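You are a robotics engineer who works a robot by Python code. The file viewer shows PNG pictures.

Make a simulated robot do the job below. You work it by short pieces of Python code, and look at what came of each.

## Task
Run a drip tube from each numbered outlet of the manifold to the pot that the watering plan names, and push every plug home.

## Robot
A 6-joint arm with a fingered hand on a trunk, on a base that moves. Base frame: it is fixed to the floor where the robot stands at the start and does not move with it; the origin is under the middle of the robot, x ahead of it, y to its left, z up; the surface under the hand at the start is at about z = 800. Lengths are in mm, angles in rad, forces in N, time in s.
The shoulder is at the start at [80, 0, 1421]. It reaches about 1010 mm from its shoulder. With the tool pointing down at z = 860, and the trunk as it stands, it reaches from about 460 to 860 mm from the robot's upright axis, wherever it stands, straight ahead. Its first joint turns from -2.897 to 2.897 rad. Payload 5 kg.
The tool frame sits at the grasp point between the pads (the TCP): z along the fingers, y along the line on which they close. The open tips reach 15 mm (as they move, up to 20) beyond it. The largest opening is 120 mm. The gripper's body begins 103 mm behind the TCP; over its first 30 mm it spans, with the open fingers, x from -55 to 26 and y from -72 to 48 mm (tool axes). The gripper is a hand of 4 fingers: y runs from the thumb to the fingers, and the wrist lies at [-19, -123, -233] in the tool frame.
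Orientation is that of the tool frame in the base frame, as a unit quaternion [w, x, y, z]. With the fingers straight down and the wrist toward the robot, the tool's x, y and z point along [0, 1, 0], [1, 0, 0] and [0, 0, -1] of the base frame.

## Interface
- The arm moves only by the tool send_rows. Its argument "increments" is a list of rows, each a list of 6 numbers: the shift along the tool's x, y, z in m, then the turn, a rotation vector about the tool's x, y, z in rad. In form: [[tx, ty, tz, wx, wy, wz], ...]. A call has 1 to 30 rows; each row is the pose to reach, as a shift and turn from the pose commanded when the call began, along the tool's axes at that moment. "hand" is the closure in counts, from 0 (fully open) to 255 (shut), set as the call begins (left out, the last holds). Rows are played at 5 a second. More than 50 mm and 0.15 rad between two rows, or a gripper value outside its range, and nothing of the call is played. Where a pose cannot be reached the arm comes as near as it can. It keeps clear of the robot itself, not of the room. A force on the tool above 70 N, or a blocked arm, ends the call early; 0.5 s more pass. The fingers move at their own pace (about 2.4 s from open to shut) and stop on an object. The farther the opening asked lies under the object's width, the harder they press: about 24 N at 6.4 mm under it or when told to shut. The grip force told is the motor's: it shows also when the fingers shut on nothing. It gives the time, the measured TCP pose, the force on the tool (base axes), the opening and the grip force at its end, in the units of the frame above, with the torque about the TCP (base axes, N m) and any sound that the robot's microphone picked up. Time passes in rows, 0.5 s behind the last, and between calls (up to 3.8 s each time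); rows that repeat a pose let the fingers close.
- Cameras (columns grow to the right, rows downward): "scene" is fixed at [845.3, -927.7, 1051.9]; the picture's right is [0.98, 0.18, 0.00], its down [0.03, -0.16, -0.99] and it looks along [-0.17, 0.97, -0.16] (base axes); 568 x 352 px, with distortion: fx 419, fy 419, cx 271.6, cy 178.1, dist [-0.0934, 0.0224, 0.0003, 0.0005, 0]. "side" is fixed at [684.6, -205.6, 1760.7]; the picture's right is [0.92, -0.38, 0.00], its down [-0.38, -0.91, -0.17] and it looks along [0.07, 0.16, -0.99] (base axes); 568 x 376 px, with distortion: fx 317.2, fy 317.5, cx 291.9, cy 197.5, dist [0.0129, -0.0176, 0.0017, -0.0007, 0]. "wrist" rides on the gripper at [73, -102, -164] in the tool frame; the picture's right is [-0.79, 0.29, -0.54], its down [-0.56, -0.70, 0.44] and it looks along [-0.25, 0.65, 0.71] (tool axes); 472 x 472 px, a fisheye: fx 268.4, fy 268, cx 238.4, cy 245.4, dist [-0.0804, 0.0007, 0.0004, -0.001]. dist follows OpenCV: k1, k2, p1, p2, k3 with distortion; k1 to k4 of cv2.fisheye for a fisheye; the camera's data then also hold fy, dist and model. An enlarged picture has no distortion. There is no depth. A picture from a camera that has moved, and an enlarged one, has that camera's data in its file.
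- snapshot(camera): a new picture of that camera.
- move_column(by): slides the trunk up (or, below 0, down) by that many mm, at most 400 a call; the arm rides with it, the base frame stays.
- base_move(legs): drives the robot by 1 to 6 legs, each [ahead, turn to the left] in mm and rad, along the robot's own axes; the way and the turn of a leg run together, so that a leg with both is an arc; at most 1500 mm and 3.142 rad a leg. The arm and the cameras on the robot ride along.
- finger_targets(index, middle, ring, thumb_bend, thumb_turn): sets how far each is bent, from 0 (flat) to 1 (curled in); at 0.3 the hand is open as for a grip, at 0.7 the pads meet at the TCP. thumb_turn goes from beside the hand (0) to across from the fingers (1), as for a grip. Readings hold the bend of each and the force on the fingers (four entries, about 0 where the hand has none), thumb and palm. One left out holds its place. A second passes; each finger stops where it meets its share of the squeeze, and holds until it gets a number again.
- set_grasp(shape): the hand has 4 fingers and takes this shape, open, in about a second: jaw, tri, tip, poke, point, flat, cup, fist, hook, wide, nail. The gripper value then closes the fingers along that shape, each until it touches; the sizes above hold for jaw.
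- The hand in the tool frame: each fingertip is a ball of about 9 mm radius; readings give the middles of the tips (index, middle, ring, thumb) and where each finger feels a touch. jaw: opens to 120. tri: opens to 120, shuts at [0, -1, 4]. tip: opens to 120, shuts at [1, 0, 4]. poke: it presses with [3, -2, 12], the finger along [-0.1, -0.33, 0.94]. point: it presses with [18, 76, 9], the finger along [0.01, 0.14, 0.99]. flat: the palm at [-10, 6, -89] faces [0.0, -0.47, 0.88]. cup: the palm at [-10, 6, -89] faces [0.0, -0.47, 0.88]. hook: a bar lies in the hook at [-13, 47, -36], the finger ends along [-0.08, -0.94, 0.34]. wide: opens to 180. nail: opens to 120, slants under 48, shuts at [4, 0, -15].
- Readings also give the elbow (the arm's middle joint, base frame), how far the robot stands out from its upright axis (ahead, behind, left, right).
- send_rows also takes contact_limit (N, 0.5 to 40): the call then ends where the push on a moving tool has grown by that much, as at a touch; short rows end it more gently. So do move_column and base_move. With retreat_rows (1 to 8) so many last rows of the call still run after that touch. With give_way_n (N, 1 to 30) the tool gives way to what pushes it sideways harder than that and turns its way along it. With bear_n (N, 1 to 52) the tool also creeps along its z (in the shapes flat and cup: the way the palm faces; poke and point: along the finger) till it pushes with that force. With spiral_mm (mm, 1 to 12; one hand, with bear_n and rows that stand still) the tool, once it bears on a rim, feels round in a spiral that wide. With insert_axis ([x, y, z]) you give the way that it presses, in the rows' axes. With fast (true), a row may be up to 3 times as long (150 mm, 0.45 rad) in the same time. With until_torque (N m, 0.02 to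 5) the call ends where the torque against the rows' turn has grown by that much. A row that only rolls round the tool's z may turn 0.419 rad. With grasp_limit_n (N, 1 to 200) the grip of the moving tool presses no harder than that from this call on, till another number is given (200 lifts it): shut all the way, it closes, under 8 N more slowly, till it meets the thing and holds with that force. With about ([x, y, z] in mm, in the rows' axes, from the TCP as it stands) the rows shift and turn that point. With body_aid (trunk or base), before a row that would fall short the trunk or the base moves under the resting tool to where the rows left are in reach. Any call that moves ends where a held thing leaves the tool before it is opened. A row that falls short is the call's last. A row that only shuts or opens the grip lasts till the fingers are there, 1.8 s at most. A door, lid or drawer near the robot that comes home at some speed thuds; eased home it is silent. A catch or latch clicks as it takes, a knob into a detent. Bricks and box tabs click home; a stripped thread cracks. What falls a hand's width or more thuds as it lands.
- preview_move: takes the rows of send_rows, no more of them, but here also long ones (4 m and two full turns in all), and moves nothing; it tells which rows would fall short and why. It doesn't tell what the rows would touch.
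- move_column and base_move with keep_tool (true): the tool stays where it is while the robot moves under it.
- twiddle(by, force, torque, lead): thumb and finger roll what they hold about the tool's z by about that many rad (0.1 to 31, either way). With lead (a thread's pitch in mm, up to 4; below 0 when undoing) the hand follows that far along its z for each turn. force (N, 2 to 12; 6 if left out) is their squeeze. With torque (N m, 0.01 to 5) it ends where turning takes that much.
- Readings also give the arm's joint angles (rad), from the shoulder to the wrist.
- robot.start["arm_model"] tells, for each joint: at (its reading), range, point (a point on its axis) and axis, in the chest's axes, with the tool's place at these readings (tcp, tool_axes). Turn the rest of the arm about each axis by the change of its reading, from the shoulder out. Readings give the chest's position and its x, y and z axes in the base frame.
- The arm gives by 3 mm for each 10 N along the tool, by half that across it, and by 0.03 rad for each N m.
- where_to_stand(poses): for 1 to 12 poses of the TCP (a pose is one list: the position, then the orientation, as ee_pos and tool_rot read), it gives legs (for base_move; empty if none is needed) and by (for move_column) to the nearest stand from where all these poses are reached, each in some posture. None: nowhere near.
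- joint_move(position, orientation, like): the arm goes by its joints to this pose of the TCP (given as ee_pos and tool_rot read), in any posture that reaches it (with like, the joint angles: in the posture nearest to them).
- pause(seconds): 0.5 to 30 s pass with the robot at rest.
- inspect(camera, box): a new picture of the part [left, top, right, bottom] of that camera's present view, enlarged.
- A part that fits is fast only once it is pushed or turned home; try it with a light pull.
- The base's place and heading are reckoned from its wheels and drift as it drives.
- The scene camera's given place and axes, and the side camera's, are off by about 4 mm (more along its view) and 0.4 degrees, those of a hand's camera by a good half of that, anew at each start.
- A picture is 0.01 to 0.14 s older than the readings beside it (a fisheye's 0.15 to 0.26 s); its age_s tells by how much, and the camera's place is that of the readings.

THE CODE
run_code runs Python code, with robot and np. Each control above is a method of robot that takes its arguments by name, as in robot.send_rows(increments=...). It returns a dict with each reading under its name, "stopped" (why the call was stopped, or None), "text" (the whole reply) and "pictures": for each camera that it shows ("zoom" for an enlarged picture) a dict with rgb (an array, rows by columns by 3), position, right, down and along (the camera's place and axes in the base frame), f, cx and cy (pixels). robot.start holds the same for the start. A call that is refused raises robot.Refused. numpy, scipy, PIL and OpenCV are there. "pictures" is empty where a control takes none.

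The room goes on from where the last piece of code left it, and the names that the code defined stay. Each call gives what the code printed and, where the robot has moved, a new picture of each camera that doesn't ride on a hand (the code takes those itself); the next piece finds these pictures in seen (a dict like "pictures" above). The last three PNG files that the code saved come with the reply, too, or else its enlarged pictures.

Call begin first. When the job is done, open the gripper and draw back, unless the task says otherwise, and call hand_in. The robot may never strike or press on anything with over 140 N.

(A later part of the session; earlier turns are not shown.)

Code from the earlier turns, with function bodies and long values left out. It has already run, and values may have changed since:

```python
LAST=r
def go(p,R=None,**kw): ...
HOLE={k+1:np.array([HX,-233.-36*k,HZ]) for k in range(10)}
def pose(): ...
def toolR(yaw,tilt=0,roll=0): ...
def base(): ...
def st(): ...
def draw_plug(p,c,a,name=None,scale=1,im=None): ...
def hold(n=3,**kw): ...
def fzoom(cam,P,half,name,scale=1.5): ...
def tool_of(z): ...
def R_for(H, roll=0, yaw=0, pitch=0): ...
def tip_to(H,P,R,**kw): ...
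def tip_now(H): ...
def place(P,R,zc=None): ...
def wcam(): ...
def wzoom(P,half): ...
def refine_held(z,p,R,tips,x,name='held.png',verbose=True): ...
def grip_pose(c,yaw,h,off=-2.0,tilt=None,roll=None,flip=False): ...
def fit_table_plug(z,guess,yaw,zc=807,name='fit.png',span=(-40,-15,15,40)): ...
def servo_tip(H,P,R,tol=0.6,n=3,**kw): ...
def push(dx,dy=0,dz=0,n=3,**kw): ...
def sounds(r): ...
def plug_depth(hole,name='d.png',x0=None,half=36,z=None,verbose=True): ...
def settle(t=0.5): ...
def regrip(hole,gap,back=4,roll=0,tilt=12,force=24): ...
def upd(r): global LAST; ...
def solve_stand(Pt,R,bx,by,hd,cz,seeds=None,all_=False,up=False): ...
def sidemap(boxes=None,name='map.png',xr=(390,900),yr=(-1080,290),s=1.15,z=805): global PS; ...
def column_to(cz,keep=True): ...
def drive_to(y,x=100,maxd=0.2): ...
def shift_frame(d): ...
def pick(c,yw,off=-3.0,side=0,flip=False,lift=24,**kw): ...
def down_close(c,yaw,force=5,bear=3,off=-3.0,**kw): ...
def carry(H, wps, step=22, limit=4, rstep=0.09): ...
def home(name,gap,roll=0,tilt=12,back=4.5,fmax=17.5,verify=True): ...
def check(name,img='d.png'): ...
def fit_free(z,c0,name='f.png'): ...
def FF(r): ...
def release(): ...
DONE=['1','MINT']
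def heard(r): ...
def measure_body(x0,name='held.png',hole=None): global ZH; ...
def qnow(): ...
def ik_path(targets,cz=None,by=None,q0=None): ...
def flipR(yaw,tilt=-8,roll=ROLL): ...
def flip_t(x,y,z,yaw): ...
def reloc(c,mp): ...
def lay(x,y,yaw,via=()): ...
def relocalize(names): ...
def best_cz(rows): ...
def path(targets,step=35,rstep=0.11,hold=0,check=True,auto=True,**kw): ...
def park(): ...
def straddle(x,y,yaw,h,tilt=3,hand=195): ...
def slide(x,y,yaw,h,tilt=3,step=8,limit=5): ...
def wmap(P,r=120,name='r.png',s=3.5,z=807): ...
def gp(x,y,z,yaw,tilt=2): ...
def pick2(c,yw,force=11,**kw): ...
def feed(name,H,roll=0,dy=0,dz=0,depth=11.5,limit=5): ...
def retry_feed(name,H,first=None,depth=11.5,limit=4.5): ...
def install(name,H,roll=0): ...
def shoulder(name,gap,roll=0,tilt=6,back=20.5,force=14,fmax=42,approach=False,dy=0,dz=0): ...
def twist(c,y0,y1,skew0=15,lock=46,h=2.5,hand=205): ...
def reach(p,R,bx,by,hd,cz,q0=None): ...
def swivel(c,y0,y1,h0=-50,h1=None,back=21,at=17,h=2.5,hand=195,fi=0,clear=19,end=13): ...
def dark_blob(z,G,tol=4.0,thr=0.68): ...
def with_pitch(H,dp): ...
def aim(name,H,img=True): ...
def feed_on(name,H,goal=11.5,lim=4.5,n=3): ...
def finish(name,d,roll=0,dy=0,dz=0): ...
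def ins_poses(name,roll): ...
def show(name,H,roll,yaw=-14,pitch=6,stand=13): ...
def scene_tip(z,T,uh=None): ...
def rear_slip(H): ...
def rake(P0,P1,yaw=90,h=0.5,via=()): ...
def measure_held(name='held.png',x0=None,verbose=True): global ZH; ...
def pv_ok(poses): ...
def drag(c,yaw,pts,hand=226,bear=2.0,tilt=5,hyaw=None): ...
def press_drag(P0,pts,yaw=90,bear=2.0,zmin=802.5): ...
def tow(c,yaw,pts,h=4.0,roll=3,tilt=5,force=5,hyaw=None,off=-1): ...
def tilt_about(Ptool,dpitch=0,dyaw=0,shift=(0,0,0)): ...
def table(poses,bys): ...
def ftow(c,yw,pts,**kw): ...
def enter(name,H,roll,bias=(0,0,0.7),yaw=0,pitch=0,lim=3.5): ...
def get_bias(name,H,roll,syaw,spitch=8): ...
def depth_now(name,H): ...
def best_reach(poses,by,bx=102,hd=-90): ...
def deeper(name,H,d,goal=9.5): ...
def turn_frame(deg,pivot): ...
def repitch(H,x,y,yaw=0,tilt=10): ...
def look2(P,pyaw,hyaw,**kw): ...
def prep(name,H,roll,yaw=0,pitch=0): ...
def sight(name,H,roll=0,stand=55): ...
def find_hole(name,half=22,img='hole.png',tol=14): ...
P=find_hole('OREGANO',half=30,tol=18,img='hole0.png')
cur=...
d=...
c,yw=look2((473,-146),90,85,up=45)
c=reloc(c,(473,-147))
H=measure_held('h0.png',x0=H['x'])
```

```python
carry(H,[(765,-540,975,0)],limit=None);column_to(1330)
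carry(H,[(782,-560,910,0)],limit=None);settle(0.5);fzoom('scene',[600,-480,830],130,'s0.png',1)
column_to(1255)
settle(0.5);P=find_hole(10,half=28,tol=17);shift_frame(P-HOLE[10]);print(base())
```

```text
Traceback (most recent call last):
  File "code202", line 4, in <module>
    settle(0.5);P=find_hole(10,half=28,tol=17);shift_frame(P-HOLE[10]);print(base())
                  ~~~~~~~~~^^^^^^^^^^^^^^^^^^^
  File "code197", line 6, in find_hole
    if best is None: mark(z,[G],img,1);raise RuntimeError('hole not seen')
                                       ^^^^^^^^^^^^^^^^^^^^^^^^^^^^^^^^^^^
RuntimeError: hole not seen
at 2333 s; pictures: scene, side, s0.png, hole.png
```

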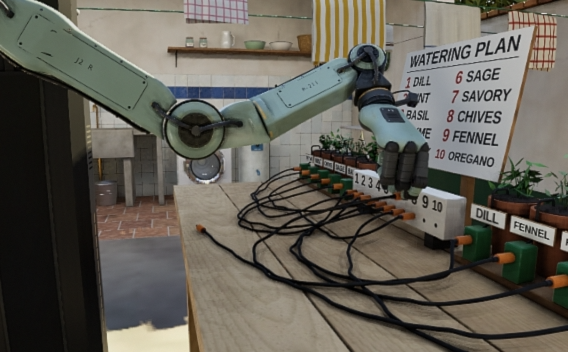

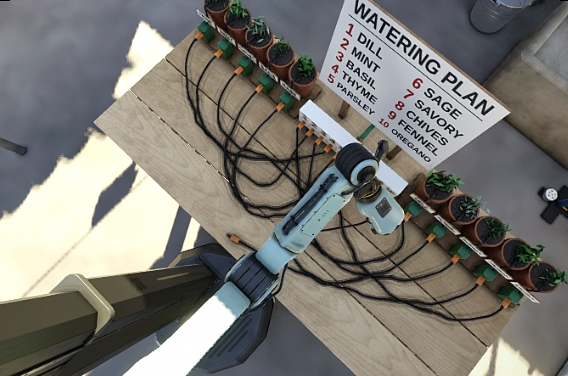

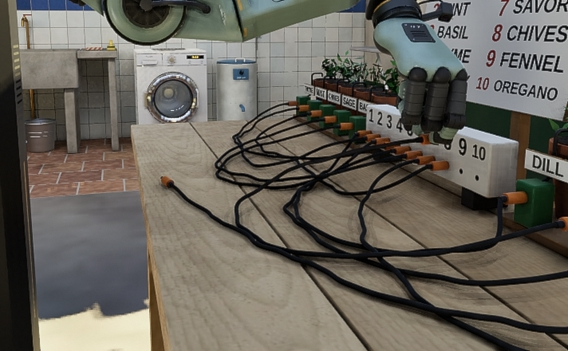

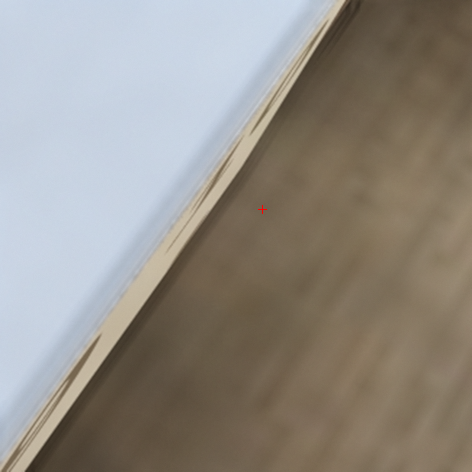

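```python
go([775,-562,885],toolR(0,20),step=15);settle(0.6)
P=find_hole(10,half=28,tol=17);shift_frame(P-HOLE[10]);P=find_hole(9,tol=6,img=None);print(base())
H=measure_held('h0.png',x0=H['x'])
H=repitch(H,783,-572,tilt=13)
```

```text
hole 10 [6.7 6.5 0. ] size 8.0 x 2.4
  hole 9 [-0.4  0.1  0. ] size 8.4 x 2.4
(np.float64(97.89531092303055), np.float64(-366.33012411166084), np.float64(-89.6286934512988))
  t 2334.7 held c [ 6.5 -3.7 -9.6] yaw -1.8 pitch 3.4 tip [ 35.5  -4.5 -11.3] n 60 70 err 0.10 [(3, 0.1), (3, 0.1), (3, 0.1), (3, 0.1), (3, 0.1)]
  down at 812.4 [[3.3, 3.4, -10.1], None, None, [2.6, -8.7, -10.3]]
  t 2343.3 held c [ 6.  -3.4 -8.9] yaw 1.0 pitch -13.4 tip [34.2 -2.9 -2.1] n 53 69 err 0.13 [(-13, 0.13), (-12, 0.12), (-12, 0.12), (-20, 0.13), (-20, 0.12)]
at 2344 s; pictures: scene, side, hole.png, h0.png
```

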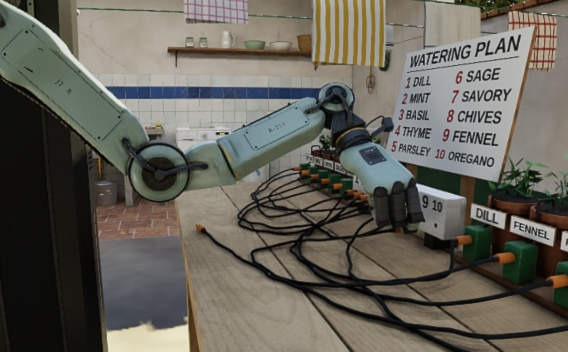

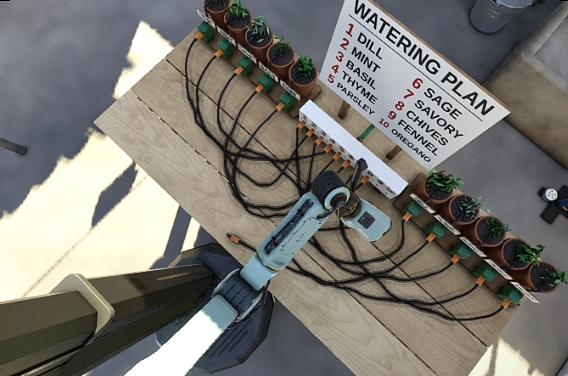

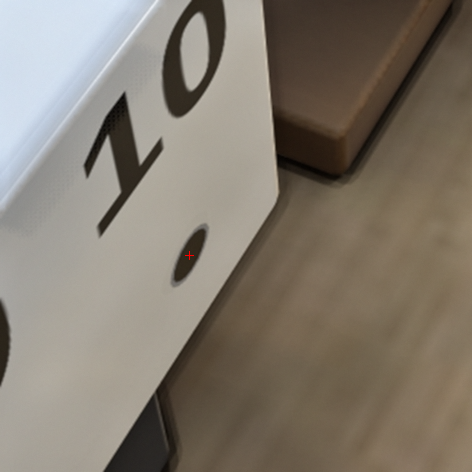

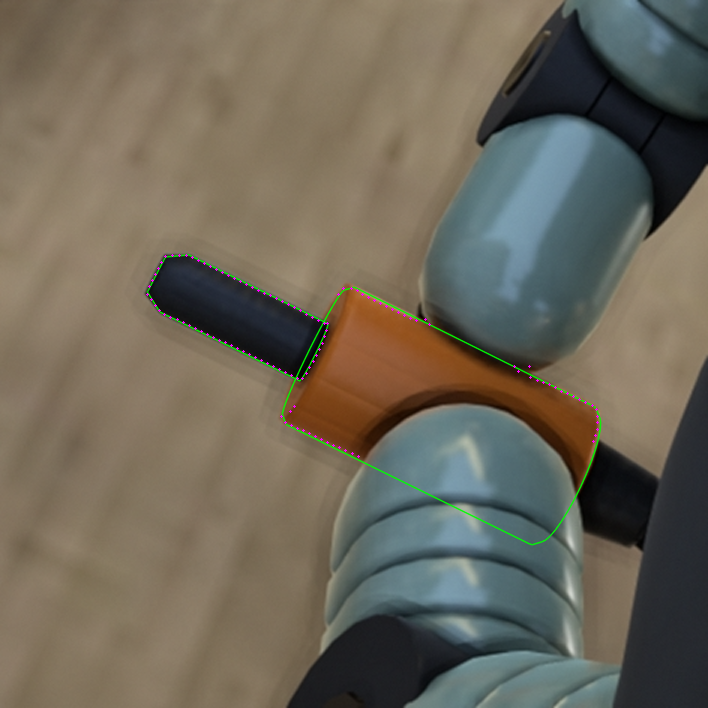

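```python
carry(H,[(768,-540,862,0)],limit=None)
prep(9,H,22,0,1)
H=sight(9,H,roll=10)
H,b=get_bias(9,H,14,-26,4)
z=fzoom('scene',HOLE[9]-[24,0,0],20,None);p,R=pose();draw_plug(z,p+R@H['c'],R@H['a'],'s1.png',1.5);print(H['x'])
```

```text
trunk 1270 margin 0.27
  hole 9 [0.1 0.4 0. ] size 7.6 x 3.6
  hole 9 [-0.7  0.2  0. ] size 7.6 x 3.5
  hole 9 [0.3 0.3 0. ] size 7.6 x 3.5
  t 2350.1 held c [ 6.2 -3.7 -9.3] yaw 3.7 pitch -16.8 tip [34.  -1.9 -0.9] n 58 69 err 0.14 [(-17, 0.14), (-17, 0.14), (-17, 0.15), (-17, 0.14), (-17, 0.15)]
  aim: model [-12.5  -0.2  -0.1] seen [-12.5   0.7   2.6] found [False, True, True]
  bias z 3.9
[  6.3  -3.2  -9.2   1.6 -17.9]
at 2357 s; pictures: scene, side, h0.png, aim.png, s1.png
```

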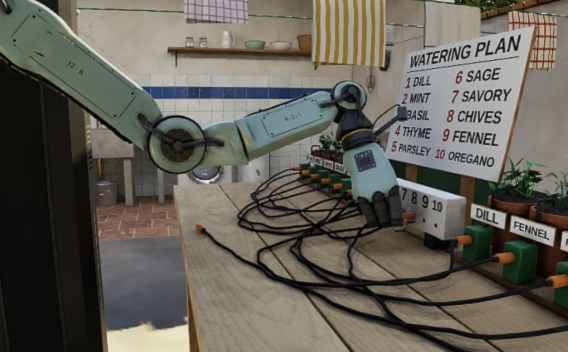

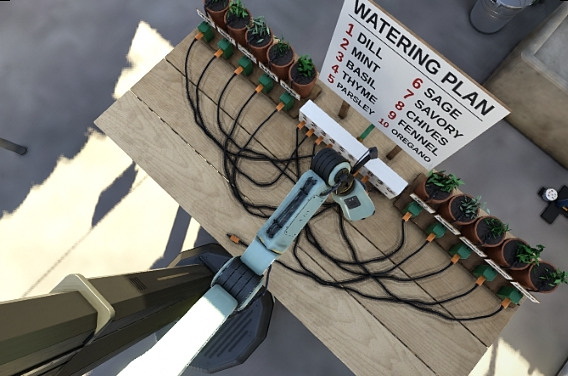

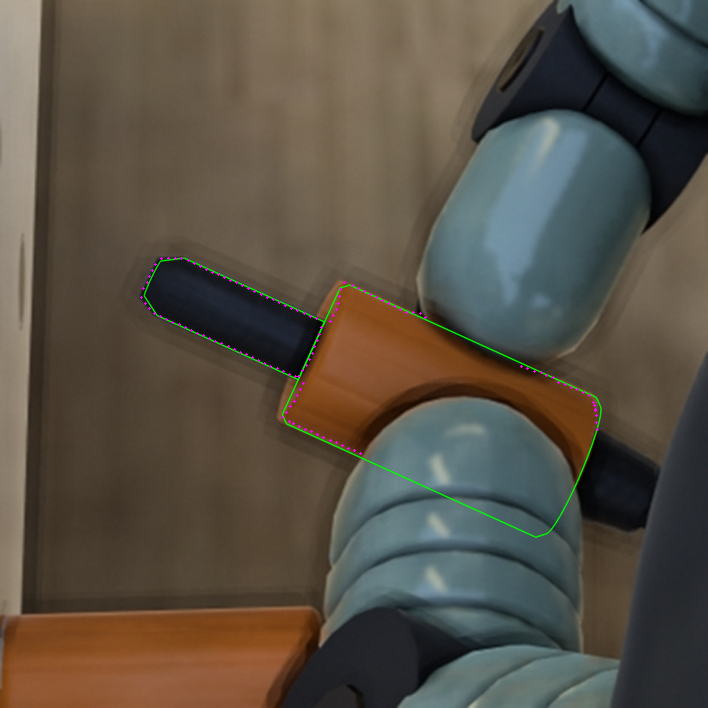

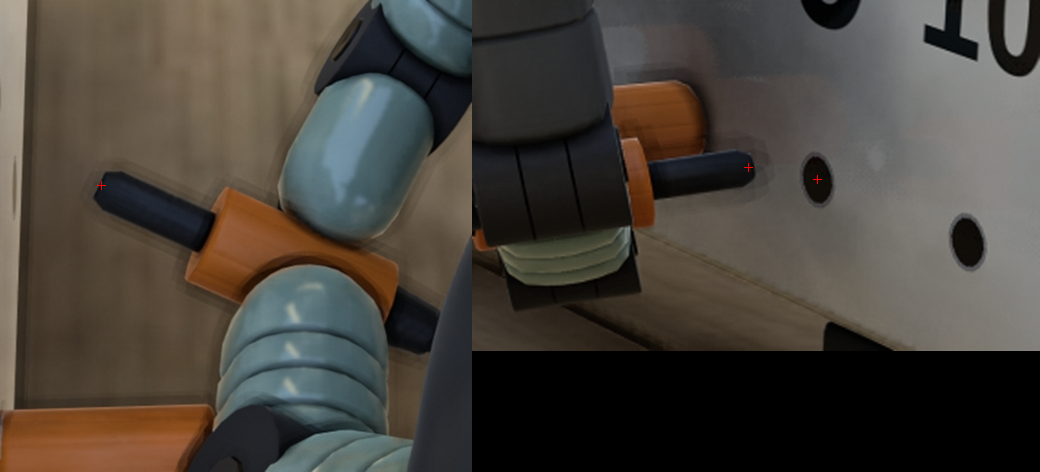

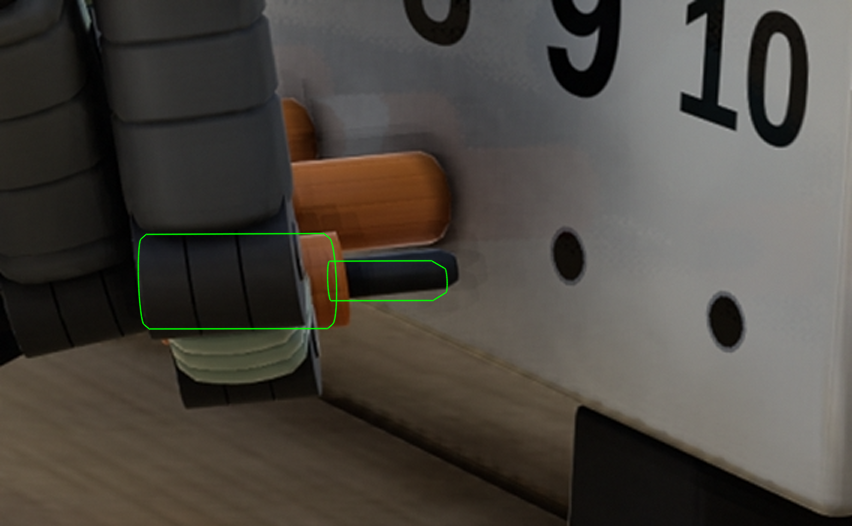

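```python
def enter2(name,H,roll,bias,dp=0,yaw=0,lim=3.5):
    G=HOLE[name];R=R_for(with_pitch(H,dp),roll,yaw,0);bias=np.array(bias,float)
    r=tip_to(H,G-[20,0,0]-bias,R,step=8,rstep=0.07,contact_limit=4);settle(0.5)
    H2=measure_held('h0.png',x0=H['x']);p2,R2=tool_of(ZH);cam=R2.T@(ZH['position']-p2)
    u=H2['tip']-cam;H2['tip']=cam+u/np.linalg.norm(u)*np.linalg.norm(H['tip']-cam);print('  tip shift',H2['tip']-H['tip']);H=H2;E=[]
    for i in range(6):
        if i: push(2,n=1)
        E.append(tip_now(H)-G+[2*(5-i),0,0])
    e=np.mean(E,0)+bias;print('  before: tip',e)
    r=push(-e[0]-4,-e[1],-e[2],n=3,contact_limit=4)
    r=push(15,n=12,contact_limit=lim);print('  stopped' if r['stopped'] else '  free');settle(0.5)
    return H,depth_now(name,H)
H,d=enter2(9,H,22,(0,0.7,3.5),dp=4.5,yaw=-1)
if d>3.3: d=deeper(9,H,d,goal=9.5)
```

```text
t 2359.3 held c [ 6.  -3.7 -9.5] yaw 3.3 pitch -17.1 tip [33.7 -2.1 -1. ] n 60 68 err 0.18 [(-17, 0.18), (-17, 0.18), (-17, 0.18), (-17, 0.18), (-17, 0.18)]
  tip shift [-0.3  0.5 -0.4]
  before: tip [-9.2 -1.1  0.7]
  stopped
  depth by pose [ 2.8 -1.5 -3.5] slip 0.5 F [-1.3 -0.1  0.7] gf 4.8
at 2367 s; pictures: scene, side, h0.png
```

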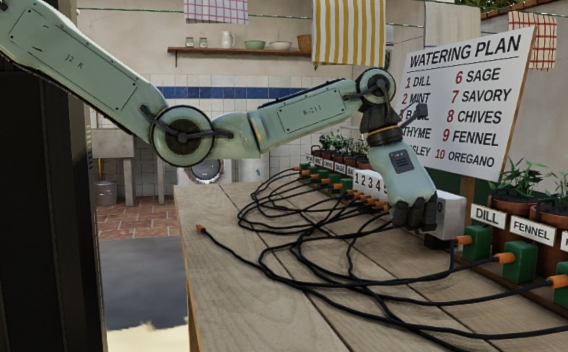

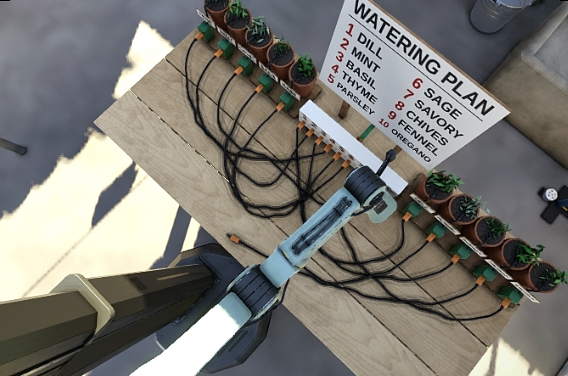

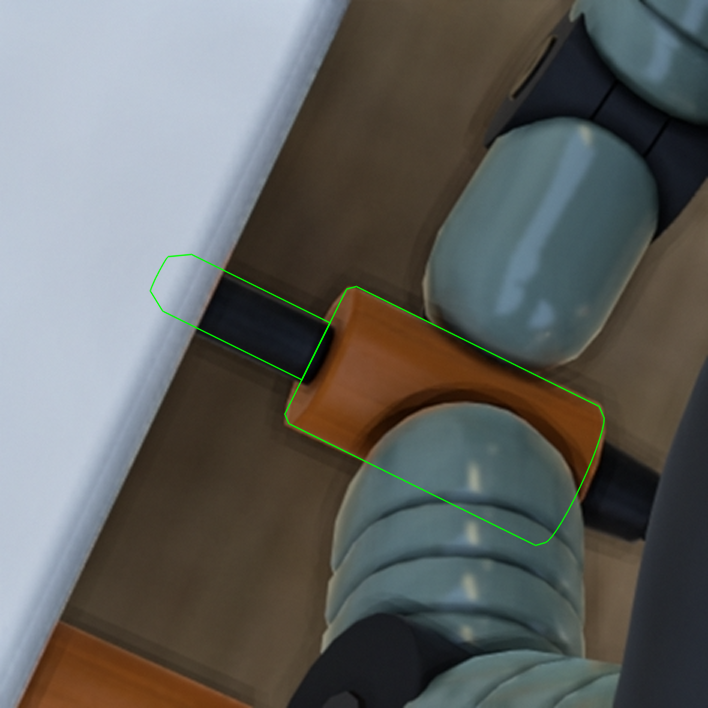

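```python
import inspect as _i
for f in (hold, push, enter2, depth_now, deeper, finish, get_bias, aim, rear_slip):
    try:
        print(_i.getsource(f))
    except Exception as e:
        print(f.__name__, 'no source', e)
st()
print(H, d)
```

```text
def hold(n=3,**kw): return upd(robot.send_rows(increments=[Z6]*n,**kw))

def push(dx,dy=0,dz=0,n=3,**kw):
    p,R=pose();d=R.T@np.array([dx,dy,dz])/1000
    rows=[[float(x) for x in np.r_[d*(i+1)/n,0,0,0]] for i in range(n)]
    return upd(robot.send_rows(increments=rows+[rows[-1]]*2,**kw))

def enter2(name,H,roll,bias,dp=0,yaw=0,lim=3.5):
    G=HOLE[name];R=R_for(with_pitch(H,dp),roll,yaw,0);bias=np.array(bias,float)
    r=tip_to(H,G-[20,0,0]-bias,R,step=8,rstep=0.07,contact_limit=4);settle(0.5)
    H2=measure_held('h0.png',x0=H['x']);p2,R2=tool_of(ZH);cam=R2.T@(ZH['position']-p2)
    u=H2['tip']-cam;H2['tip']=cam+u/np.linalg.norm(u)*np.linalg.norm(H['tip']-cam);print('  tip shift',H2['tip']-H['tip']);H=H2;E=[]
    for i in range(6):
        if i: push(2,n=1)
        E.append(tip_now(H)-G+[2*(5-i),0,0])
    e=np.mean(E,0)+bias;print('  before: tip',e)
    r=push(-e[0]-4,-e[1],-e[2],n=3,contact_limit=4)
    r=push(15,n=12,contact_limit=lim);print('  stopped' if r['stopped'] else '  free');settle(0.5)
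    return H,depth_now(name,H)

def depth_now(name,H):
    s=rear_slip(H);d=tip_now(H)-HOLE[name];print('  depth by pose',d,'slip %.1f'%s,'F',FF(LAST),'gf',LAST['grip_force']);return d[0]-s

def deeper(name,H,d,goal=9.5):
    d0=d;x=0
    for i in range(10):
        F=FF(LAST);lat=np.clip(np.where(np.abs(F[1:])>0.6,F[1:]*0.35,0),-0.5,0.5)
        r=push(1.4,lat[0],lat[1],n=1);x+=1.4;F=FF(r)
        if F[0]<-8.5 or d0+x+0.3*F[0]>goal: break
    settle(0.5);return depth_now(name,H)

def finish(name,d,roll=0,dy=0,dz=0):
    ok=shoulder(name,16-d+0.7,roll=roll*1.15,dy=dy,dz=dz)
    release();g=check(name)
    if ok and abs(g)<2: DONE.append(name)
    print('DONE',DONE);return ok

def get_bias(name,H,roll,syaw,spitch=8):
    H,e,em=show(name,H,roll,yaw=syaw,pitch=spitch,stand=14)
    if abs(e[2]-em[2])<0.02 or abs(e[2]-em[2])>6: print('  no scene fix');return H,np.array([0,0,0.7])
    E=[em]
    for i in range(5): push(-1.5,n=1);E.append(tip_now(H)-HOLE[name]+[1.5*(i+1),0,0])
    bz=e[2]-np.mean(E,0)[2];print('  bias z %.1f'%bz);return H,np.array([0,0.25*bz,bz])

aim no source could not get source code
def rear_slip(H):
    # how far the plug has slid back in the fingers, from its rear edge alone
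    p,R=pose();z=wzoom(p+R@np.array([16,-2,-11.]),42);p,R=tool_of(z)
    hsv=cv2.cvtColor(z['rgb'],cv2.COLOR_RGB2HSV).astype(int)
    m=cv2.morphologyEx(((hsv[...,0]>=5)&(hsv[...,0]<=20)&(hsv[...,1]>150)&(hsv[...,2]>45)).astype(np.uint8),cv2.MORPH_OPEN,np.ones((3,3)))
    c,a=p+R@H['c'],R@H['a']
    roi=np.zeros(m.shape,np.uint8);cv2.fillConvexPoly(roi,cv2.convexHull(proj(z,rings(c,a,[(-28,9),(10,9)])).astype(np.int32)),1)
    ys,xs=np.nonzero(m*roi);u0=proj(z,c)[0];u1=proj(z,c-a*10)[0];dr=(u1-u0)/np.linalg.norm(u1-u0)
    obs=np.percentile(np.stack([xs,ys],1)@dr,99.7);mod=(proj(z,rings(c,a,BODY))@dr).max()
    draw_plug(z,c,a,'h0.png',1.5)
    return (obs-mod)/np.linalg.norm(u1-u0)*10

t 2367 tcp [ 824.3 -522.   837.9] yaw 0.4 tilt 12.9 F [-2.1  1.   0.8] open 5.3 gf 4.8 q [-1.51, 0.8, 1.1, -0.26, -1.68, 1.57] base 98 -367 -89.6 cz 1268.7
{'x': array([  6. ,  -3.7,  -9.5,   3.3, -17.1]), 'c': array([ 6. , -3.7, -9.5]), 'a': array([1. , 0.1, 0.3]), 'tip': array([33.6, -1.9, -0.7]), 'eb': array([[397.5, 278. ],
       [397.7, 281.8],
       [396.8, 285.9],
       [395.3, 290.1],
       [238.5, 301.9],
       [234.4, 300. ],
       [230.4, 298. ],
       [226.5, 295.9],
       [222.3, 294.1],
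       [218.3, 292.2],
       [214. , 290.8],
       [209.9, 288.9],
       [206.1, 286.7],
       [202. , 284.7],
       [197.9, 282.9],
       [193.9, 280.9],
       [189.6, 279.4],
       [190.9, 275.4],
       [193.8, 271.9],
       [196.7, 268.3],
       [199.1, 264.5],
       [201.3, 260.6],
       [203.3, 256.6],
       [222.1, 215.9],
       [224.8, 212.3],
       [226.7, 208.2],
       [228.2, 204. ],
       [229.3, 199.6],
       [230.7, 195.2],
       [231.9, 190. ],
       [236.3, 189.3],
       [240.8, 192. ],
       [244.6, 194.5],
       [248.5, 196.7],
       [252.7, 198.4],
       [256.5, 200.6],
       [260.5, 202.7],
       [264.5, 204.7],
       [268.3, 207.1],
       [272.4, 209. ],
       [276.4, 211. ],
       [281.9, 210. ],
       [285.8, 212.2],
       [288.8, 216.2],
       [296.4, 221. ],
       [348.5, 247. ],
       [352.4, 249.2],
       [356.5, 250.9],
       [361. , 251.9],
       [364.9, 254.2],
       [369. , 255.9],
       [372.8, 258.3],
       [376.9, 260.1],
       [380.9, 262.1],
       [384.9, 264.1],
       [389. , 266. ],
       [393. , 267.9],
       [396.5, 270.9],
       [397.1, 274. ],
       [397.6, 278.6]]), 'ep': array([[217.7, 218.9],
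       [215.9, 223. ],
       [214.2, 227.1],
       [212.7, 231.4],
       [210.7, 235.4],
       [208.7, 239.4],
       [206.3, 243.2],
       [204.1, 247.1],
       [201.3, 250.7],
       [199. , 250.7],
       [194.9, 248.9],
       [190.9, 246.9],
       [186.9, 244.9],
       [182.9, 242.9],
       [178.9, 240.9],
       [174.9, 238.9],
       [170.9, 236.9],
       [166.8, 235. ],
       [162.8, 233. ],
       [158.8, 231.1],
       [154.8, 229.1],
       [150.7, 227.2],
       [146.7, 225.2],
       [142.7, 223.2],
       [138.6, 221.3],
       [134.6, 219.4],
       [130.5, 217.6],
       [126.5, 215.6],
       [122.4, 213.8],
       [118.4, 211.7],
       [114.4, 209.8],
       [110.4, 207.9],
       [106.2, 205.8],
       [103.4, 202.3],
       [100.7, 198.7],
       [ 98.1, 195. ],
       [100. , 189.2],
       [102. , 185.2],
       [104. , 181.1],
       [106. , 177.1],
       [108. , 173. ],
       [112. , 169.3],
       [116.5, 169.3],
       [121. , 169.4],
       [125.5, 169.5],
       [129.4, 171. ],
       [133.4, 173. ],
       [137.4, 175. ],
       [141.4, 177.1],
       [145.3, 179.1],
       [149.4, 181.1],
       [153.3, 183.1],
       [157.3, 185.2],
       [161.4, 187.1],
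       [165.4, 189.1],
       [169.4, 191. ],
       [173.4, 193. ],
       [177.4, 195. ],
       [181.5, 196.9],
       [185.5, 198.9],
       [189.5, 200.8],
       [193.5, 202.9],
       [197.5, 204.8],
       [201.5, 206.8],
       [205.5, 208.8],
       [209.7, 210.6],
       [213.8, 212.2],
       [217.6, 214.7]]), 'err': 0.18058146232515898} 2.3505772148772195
at 2367 s; pictures: none, as the robot has not moved
```

```python
from PIL import Image
p,R=pose()
z=wzoom(p+R@np.array([16,-2,-11.]),70);Image.fromarray(z['rgb']).save('a.png')
print(LAST['text'])
```

```text
time: 2366.7
ee_pos: [972.7, -85.6, 837.9]
tool_rot: [-0.212, 0.952, 0.209, 0.071]
force: [-2.3, -0.1, 0.8]
mean force: [-1.13, -0.65, 0.7]
ft_torque: [-0.02, 0.0, 0.0]
opening: 5.3
grip_force: 4.8
shape: nail
bend: [0.75, 1.0, 1.0, 0.48, 1.0]
finger forces: [4.6, 0.1, 0.0, 0.0, 5.3, 0.0]
fingertips: [[4.6, 9.6, -13.6], [-11.0, -2.2, -69.0], [-33.4, -5.2, -77.2], [3.9, -16.7, -17.4]]
touch: [[2.8, 3.9, -10.9], -, -, [0.8, -8.6, -8.8]]
joint angles: [-1.508, 0.805, 0.0, 1.103, -0.258, -1.682, 1.567]
elbow: [588.3, -226.3, 1012.5]
trunk travel left (down, up): [-547.0, 293.0]
robot x, y, heading: [255.4, -278.4, -1.091]
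stands out: [296.0, 296.0, 773.0, 338.0]
chest position: [256.0, -281.8, 1268.7]
chest axes: [[0.458, -0.8889, 0.0], [0.8889, 0.458, 0.0], [0.0, 0.0, 1.0]]
at 2367 s; pictures: a.png
```

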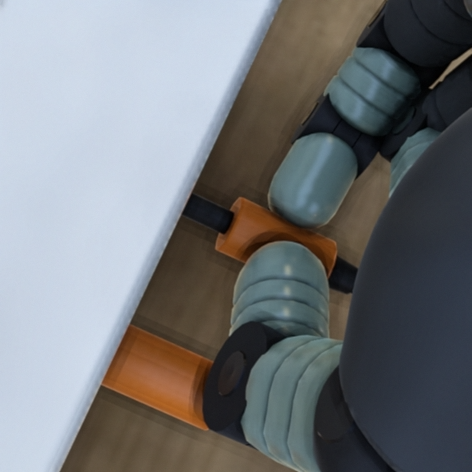

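```python
r=hold(4,hand=255,grasp_limit_n=11)
print(r['opening'],r['grip_force'],r['finger_forces'] if 'finger_forces' in r else [k for k in r], FF(r))
d=depth_now(9,H)
fzoom('scene',HOLE[9]-[12,0,0],45,'b.png')
```

```text
5.3 4.8 ['stopped', 'text', 'time', 'ee_pos', 'tool_rot', 'force', 'mean force', 'ft_torque', 'opening', 'grip_force', 'shape', 'bend', 'finger forces', 'fingertips', 'touch', 'joint angles', 'elbow', "joints allow a turn about the tool's z of", 'trunk travel left (down, up)', 'robot x, y, heading', 'stands out', 'chest position', 'chest axes', 'pictures'] [-0.8  0.3  0.6]
  depth by pose [ 2.8 -1.5 -3.6] slip 0.4 F [-0.8  0.3  0.6] gf 4.8
at 2368 s; pictures: scene, side, h0.png, b.png
```

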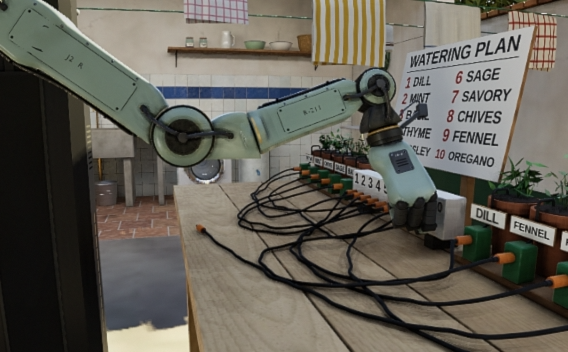

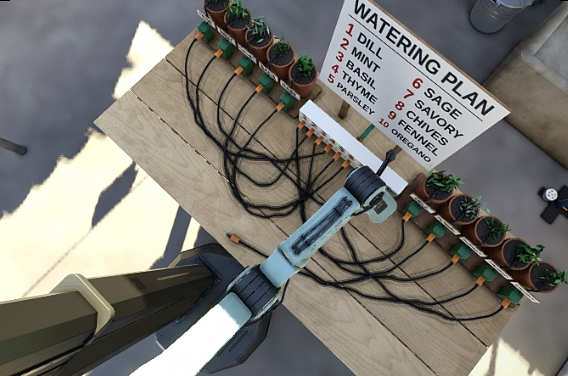

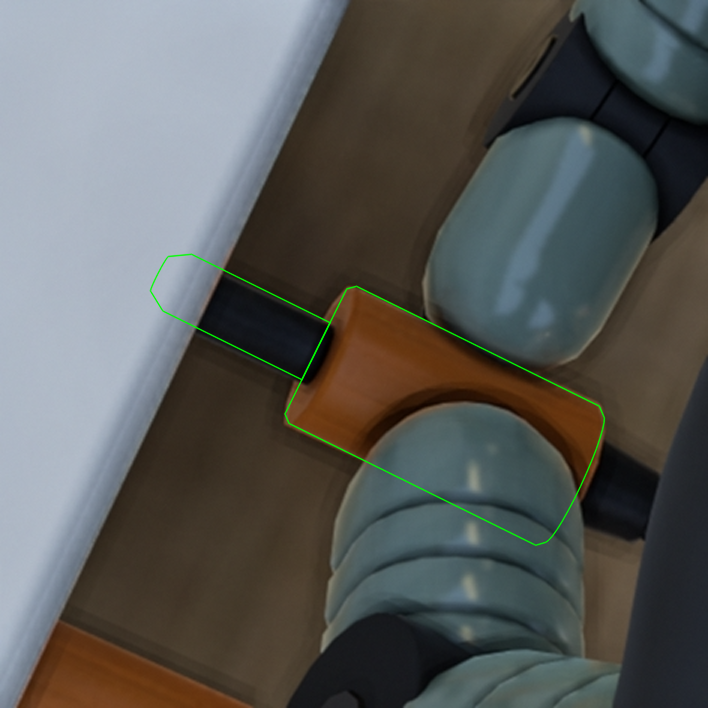

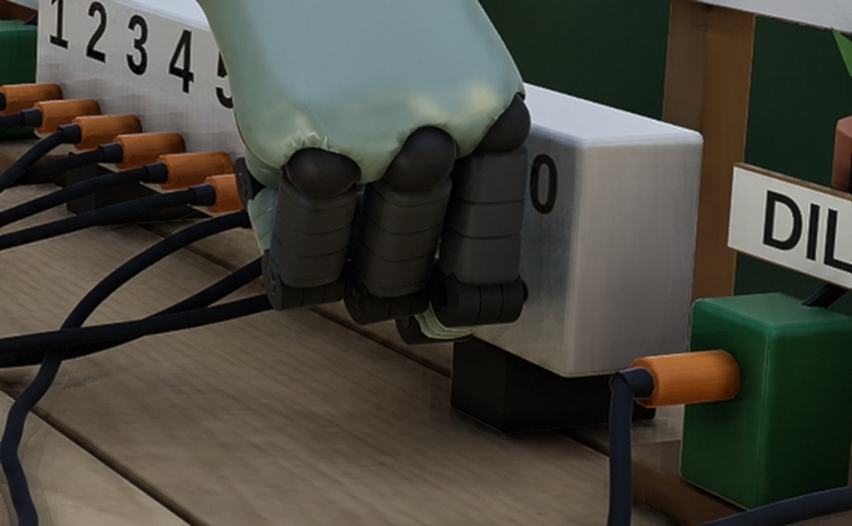

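```python
for i in range(3):
    r=push(1.2,0,0.2,n=1);print(i,FF(r),r['grip_force'],r['opening'])
settle(0.5);d=depth_now(9,H)
```

```text
0 [-2.4  0.   0.4] 10.3 4.8
1 [-3.8 -0.3 -0.1] 10.9 4.8
2 [-4.8 -0.7 -0.3] 10.5 4.8
  depth by pose [ 6.1 -0.  -1.8] slip 1.4 F [-4.7 -0.7 -0.3] gf 10.6
at 2371 s; pictures: scene, side, h0.png
```

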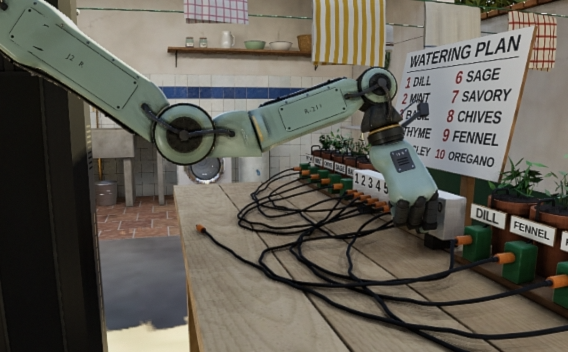

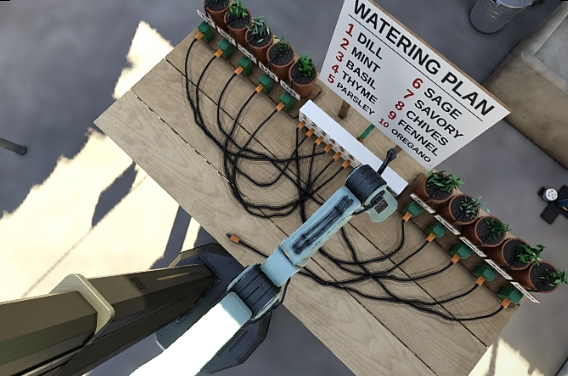

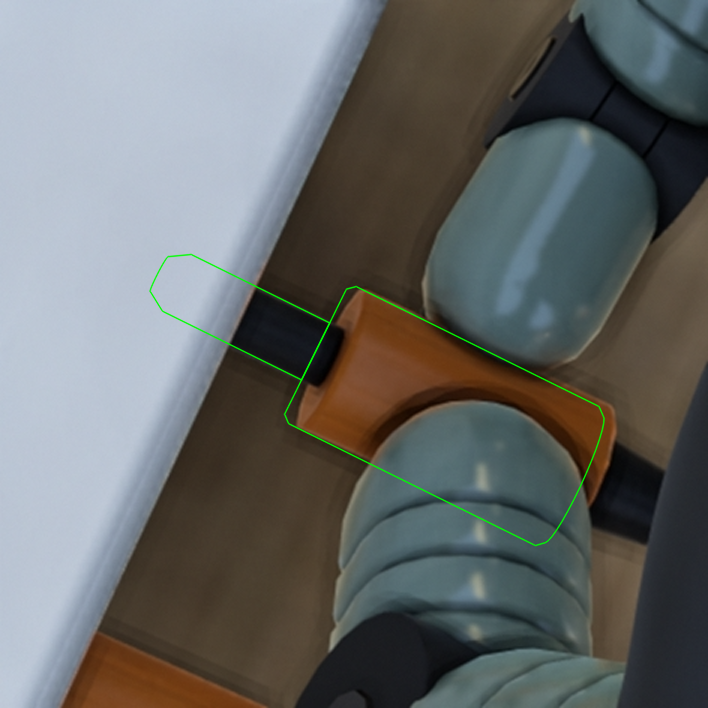

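```python
d=deeper(9,H,d,goal=9.0);print(d)
```

```text
depth by pose [11.  -0.6 -1.8] slip 2.5 F [-7.6 -0.3  1.1] gf 11.7
8.506929356032286
at 2375 s; pictures: scene, side, h0.png
```

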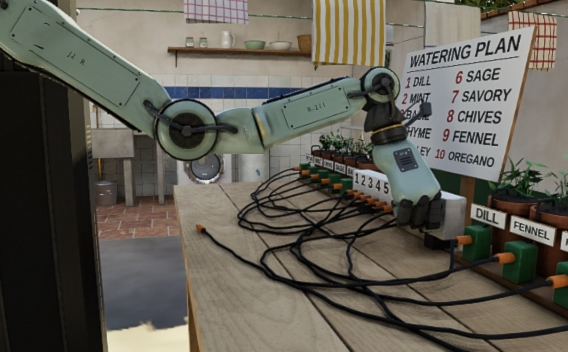

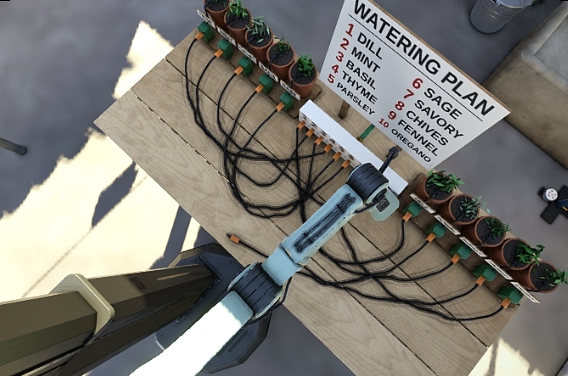

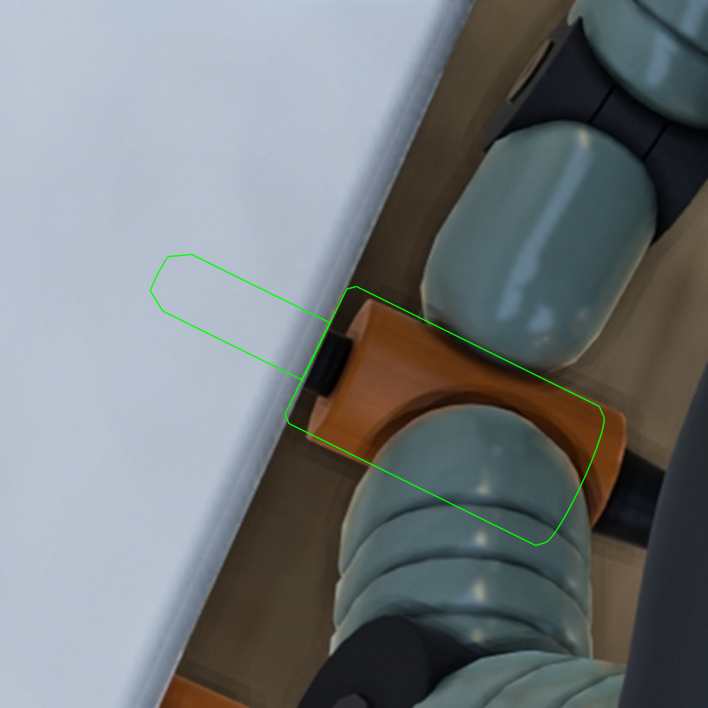

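```python
ok=finish(9,d,24,dy=0,dz=-0.7)
```

```text
regrip open 0.5 at [ 1.7 -0.7 -0.3] F [-1.  -0.5  0.1]
  >> heard: snap
   ff [13.4, 0.1, 0.0, 0.1, 10.7, 0.0] [4.9, 8.0, -14.7] [1.0, -12.5, -17.3] [[6.5, 2.6, -13.7], None, None, [4.0, -6.6, -16.5]] F [-9.3 -0.4 -0.3]
  push 0.6:4 2.0:8 2.2:10 6.2:9 7.6:9* 7.5:12 8.4:17 lat [0.4 0. ] snap True
gap 1.1 [-0.2 -0.4  1.5 -0.1]
DONE ['1', 'MINT', 'THYME', 2, 'CHIVES', 'BASIL', 3, 4, 'DILL', 5, 'PARSLEY', 'SAGE', 6, 7, 8, 'SAVORY', 'FENNEL', 'OREGANO', 9]
at 2395 s; pictures: scene, side, d.png
```

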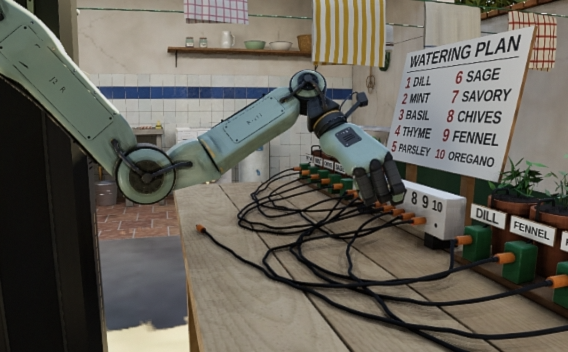

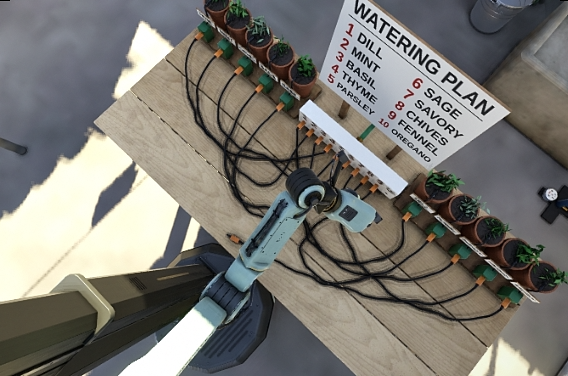

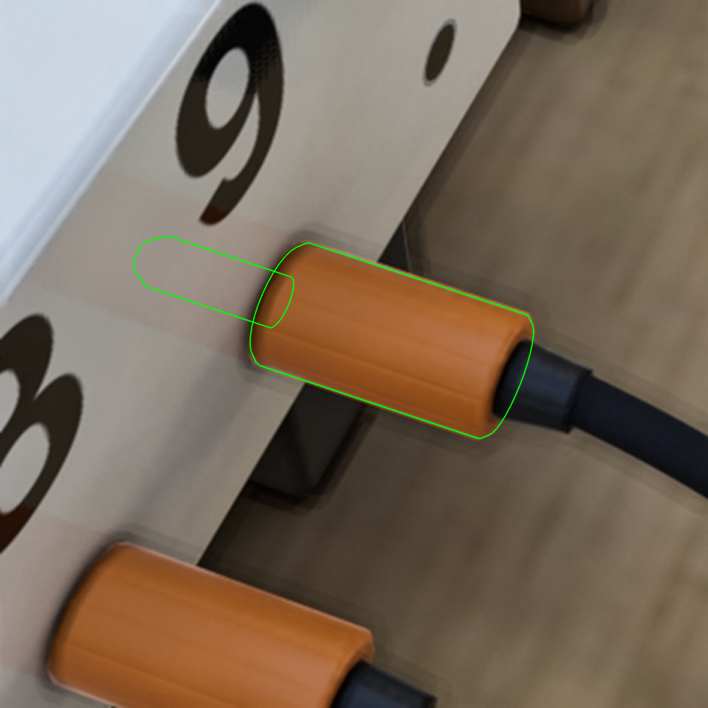

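```python
park();sidemap();st()
```

```text
[(456, -317, 104, 288)]
t 2401 tcp [ 371.  -927.6  901.9] yaw 0.2 tilt 15.3 F [ 0.2 -0.2 -0.2] open 23.1 gf 0.2 q [-0.5, 0.2, 2.08, -0.11, -1.6, 0.55] base 98 -367 -89.6 cz 1320.3
at 2401 s; pictures: scene, side, map.png
```

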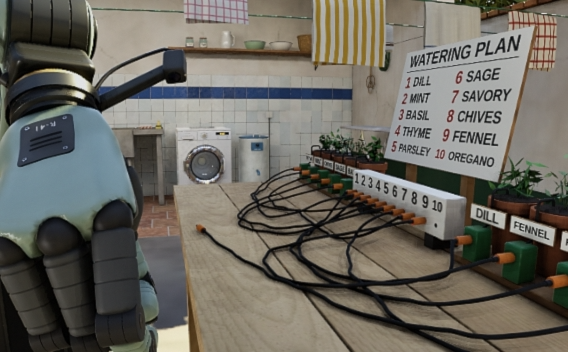

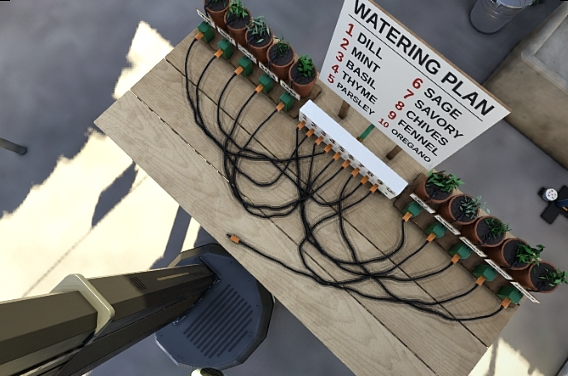

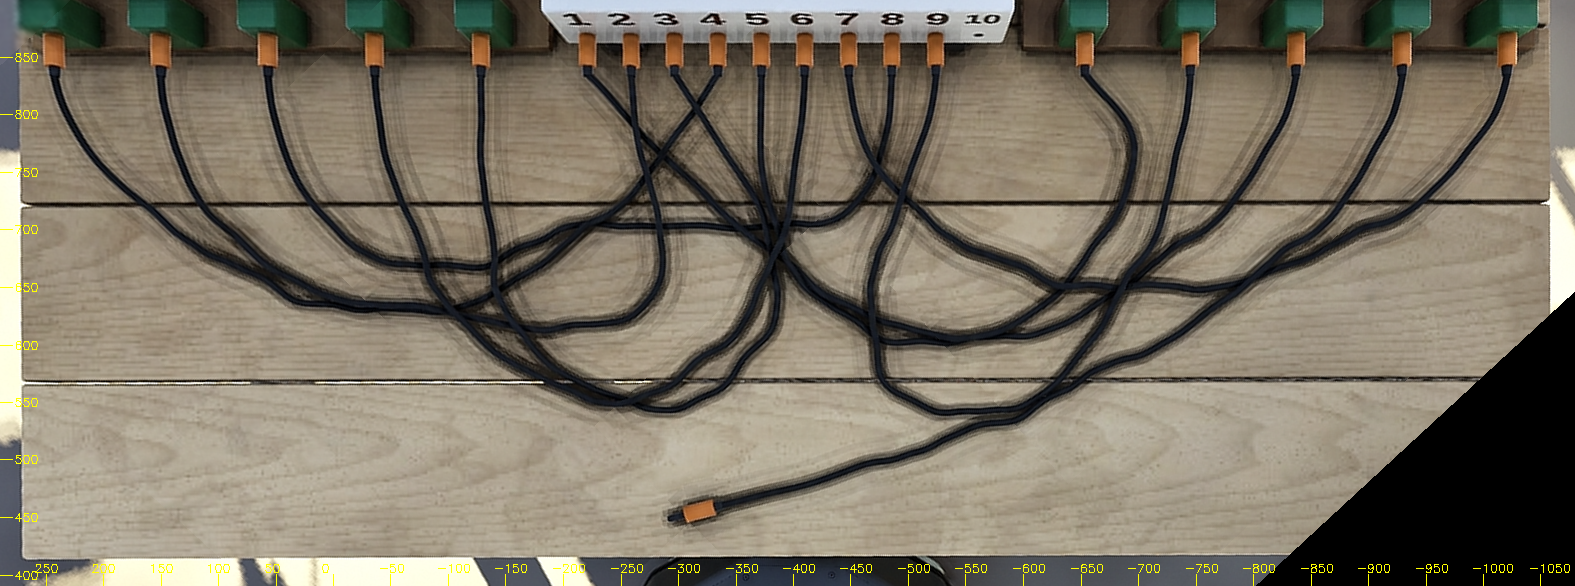

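```python
column_to(1450)
bx,by,hd=base()
for h in (40,0):
    print(reach(*grip_pose([456,-317],104,h,-3,tilt=9),bx,by,hd,1450))
path([(np.array([560,-700,930.]),toolR(25,15)),(np.array([560,-480,900.]),toolR(60,12))],step=45,rstep=0.12)
st()
c,yw=look2((456,-317),104,95,up=45);st()
```

```text
(0.54, array([-1.7, -0.3,  0. ,  2. ,  0.2, -1. , -0.1]))
(0.66, array([-1.7, -0.3,  0. ,  1.9,  0.2, -0.9, -0.1]))
t 2406 tcp [ 558.9 -481.1  899.7] yaw 59.9 tilt 11.8 F [-0.2 -0.6  0.7] open 23.1 gf 0.1 q [-1.49, -0.12, 2.04, -0.12, -1.26, 0.51] base 98 -367 -89.6 cz 1451.3
plug [ 453.3 -323.8  807. ] yaw 104.5 err 0.13
t 2409 tcp [ 439.4 -362.4  852.8] yaw 95.2 tilt 12.4 F [-0.9 -0.1 -0.1] open 23.1 gf 0.1 q [-1.61, -0.38, 2.12, 0.23, -1.1, -0.02] base 98 -367 -89.6 cz 1450.6
at 2409 s; pictures: scene, side, fit.png
```

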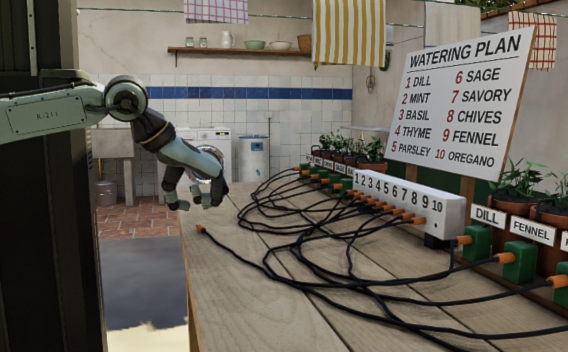

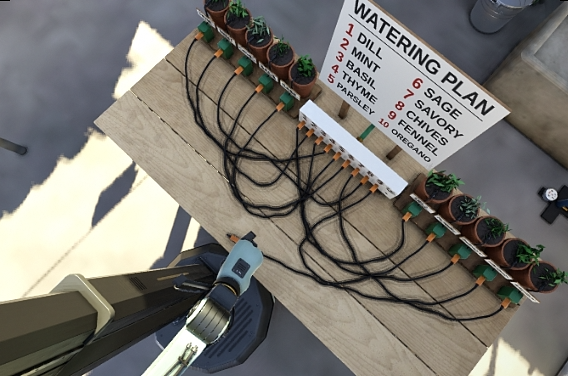

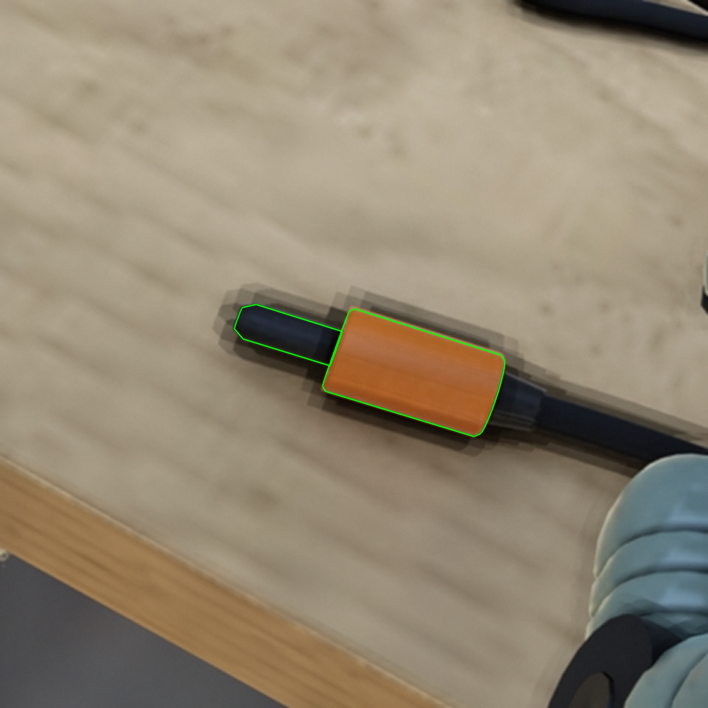

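```python
H=pick2(c,yw,tilt=9);print(H['x'],H['err']);st()
```

```text
down: pinch height 809.7 [None, None, None, [-3.0, -24.5, -7.1]]
  ff [4.3, 0.0, 0.1, 0.0, 4.3, 0.0] tips [4.8, 10.9, -14.1] [3.5, -17.2, -15.7] touch [[5.6, 3.7, -13.1], None, None, [3.7, -9.1, -13.6]]
  opening 7.1
  t 2418.2 held c [  6.4  -2.5 -11.1] yaw -1.9 pitch -9.3 tip [35.  -3.4 -6.4] n 46 68 err 0.07 [(-9, 0.07)]
  gf 10.9
[  6.4  -2.5 -11.1  -1.9  -9.3] 0.0697952049173491
t 2418 tcp [ 454.9 -328.1  817.3] yaw 104.2 tilt 9.0 F [ 0.2 -0.   0.6] open 6.4 gf 10.9 q [-1.72, -0.33, 1.97, 0.23, -0.97, -0.12] base 98 -367 -89.6 cz 1450.3
at 2418 s; pictures: scene, side, h0.png
```

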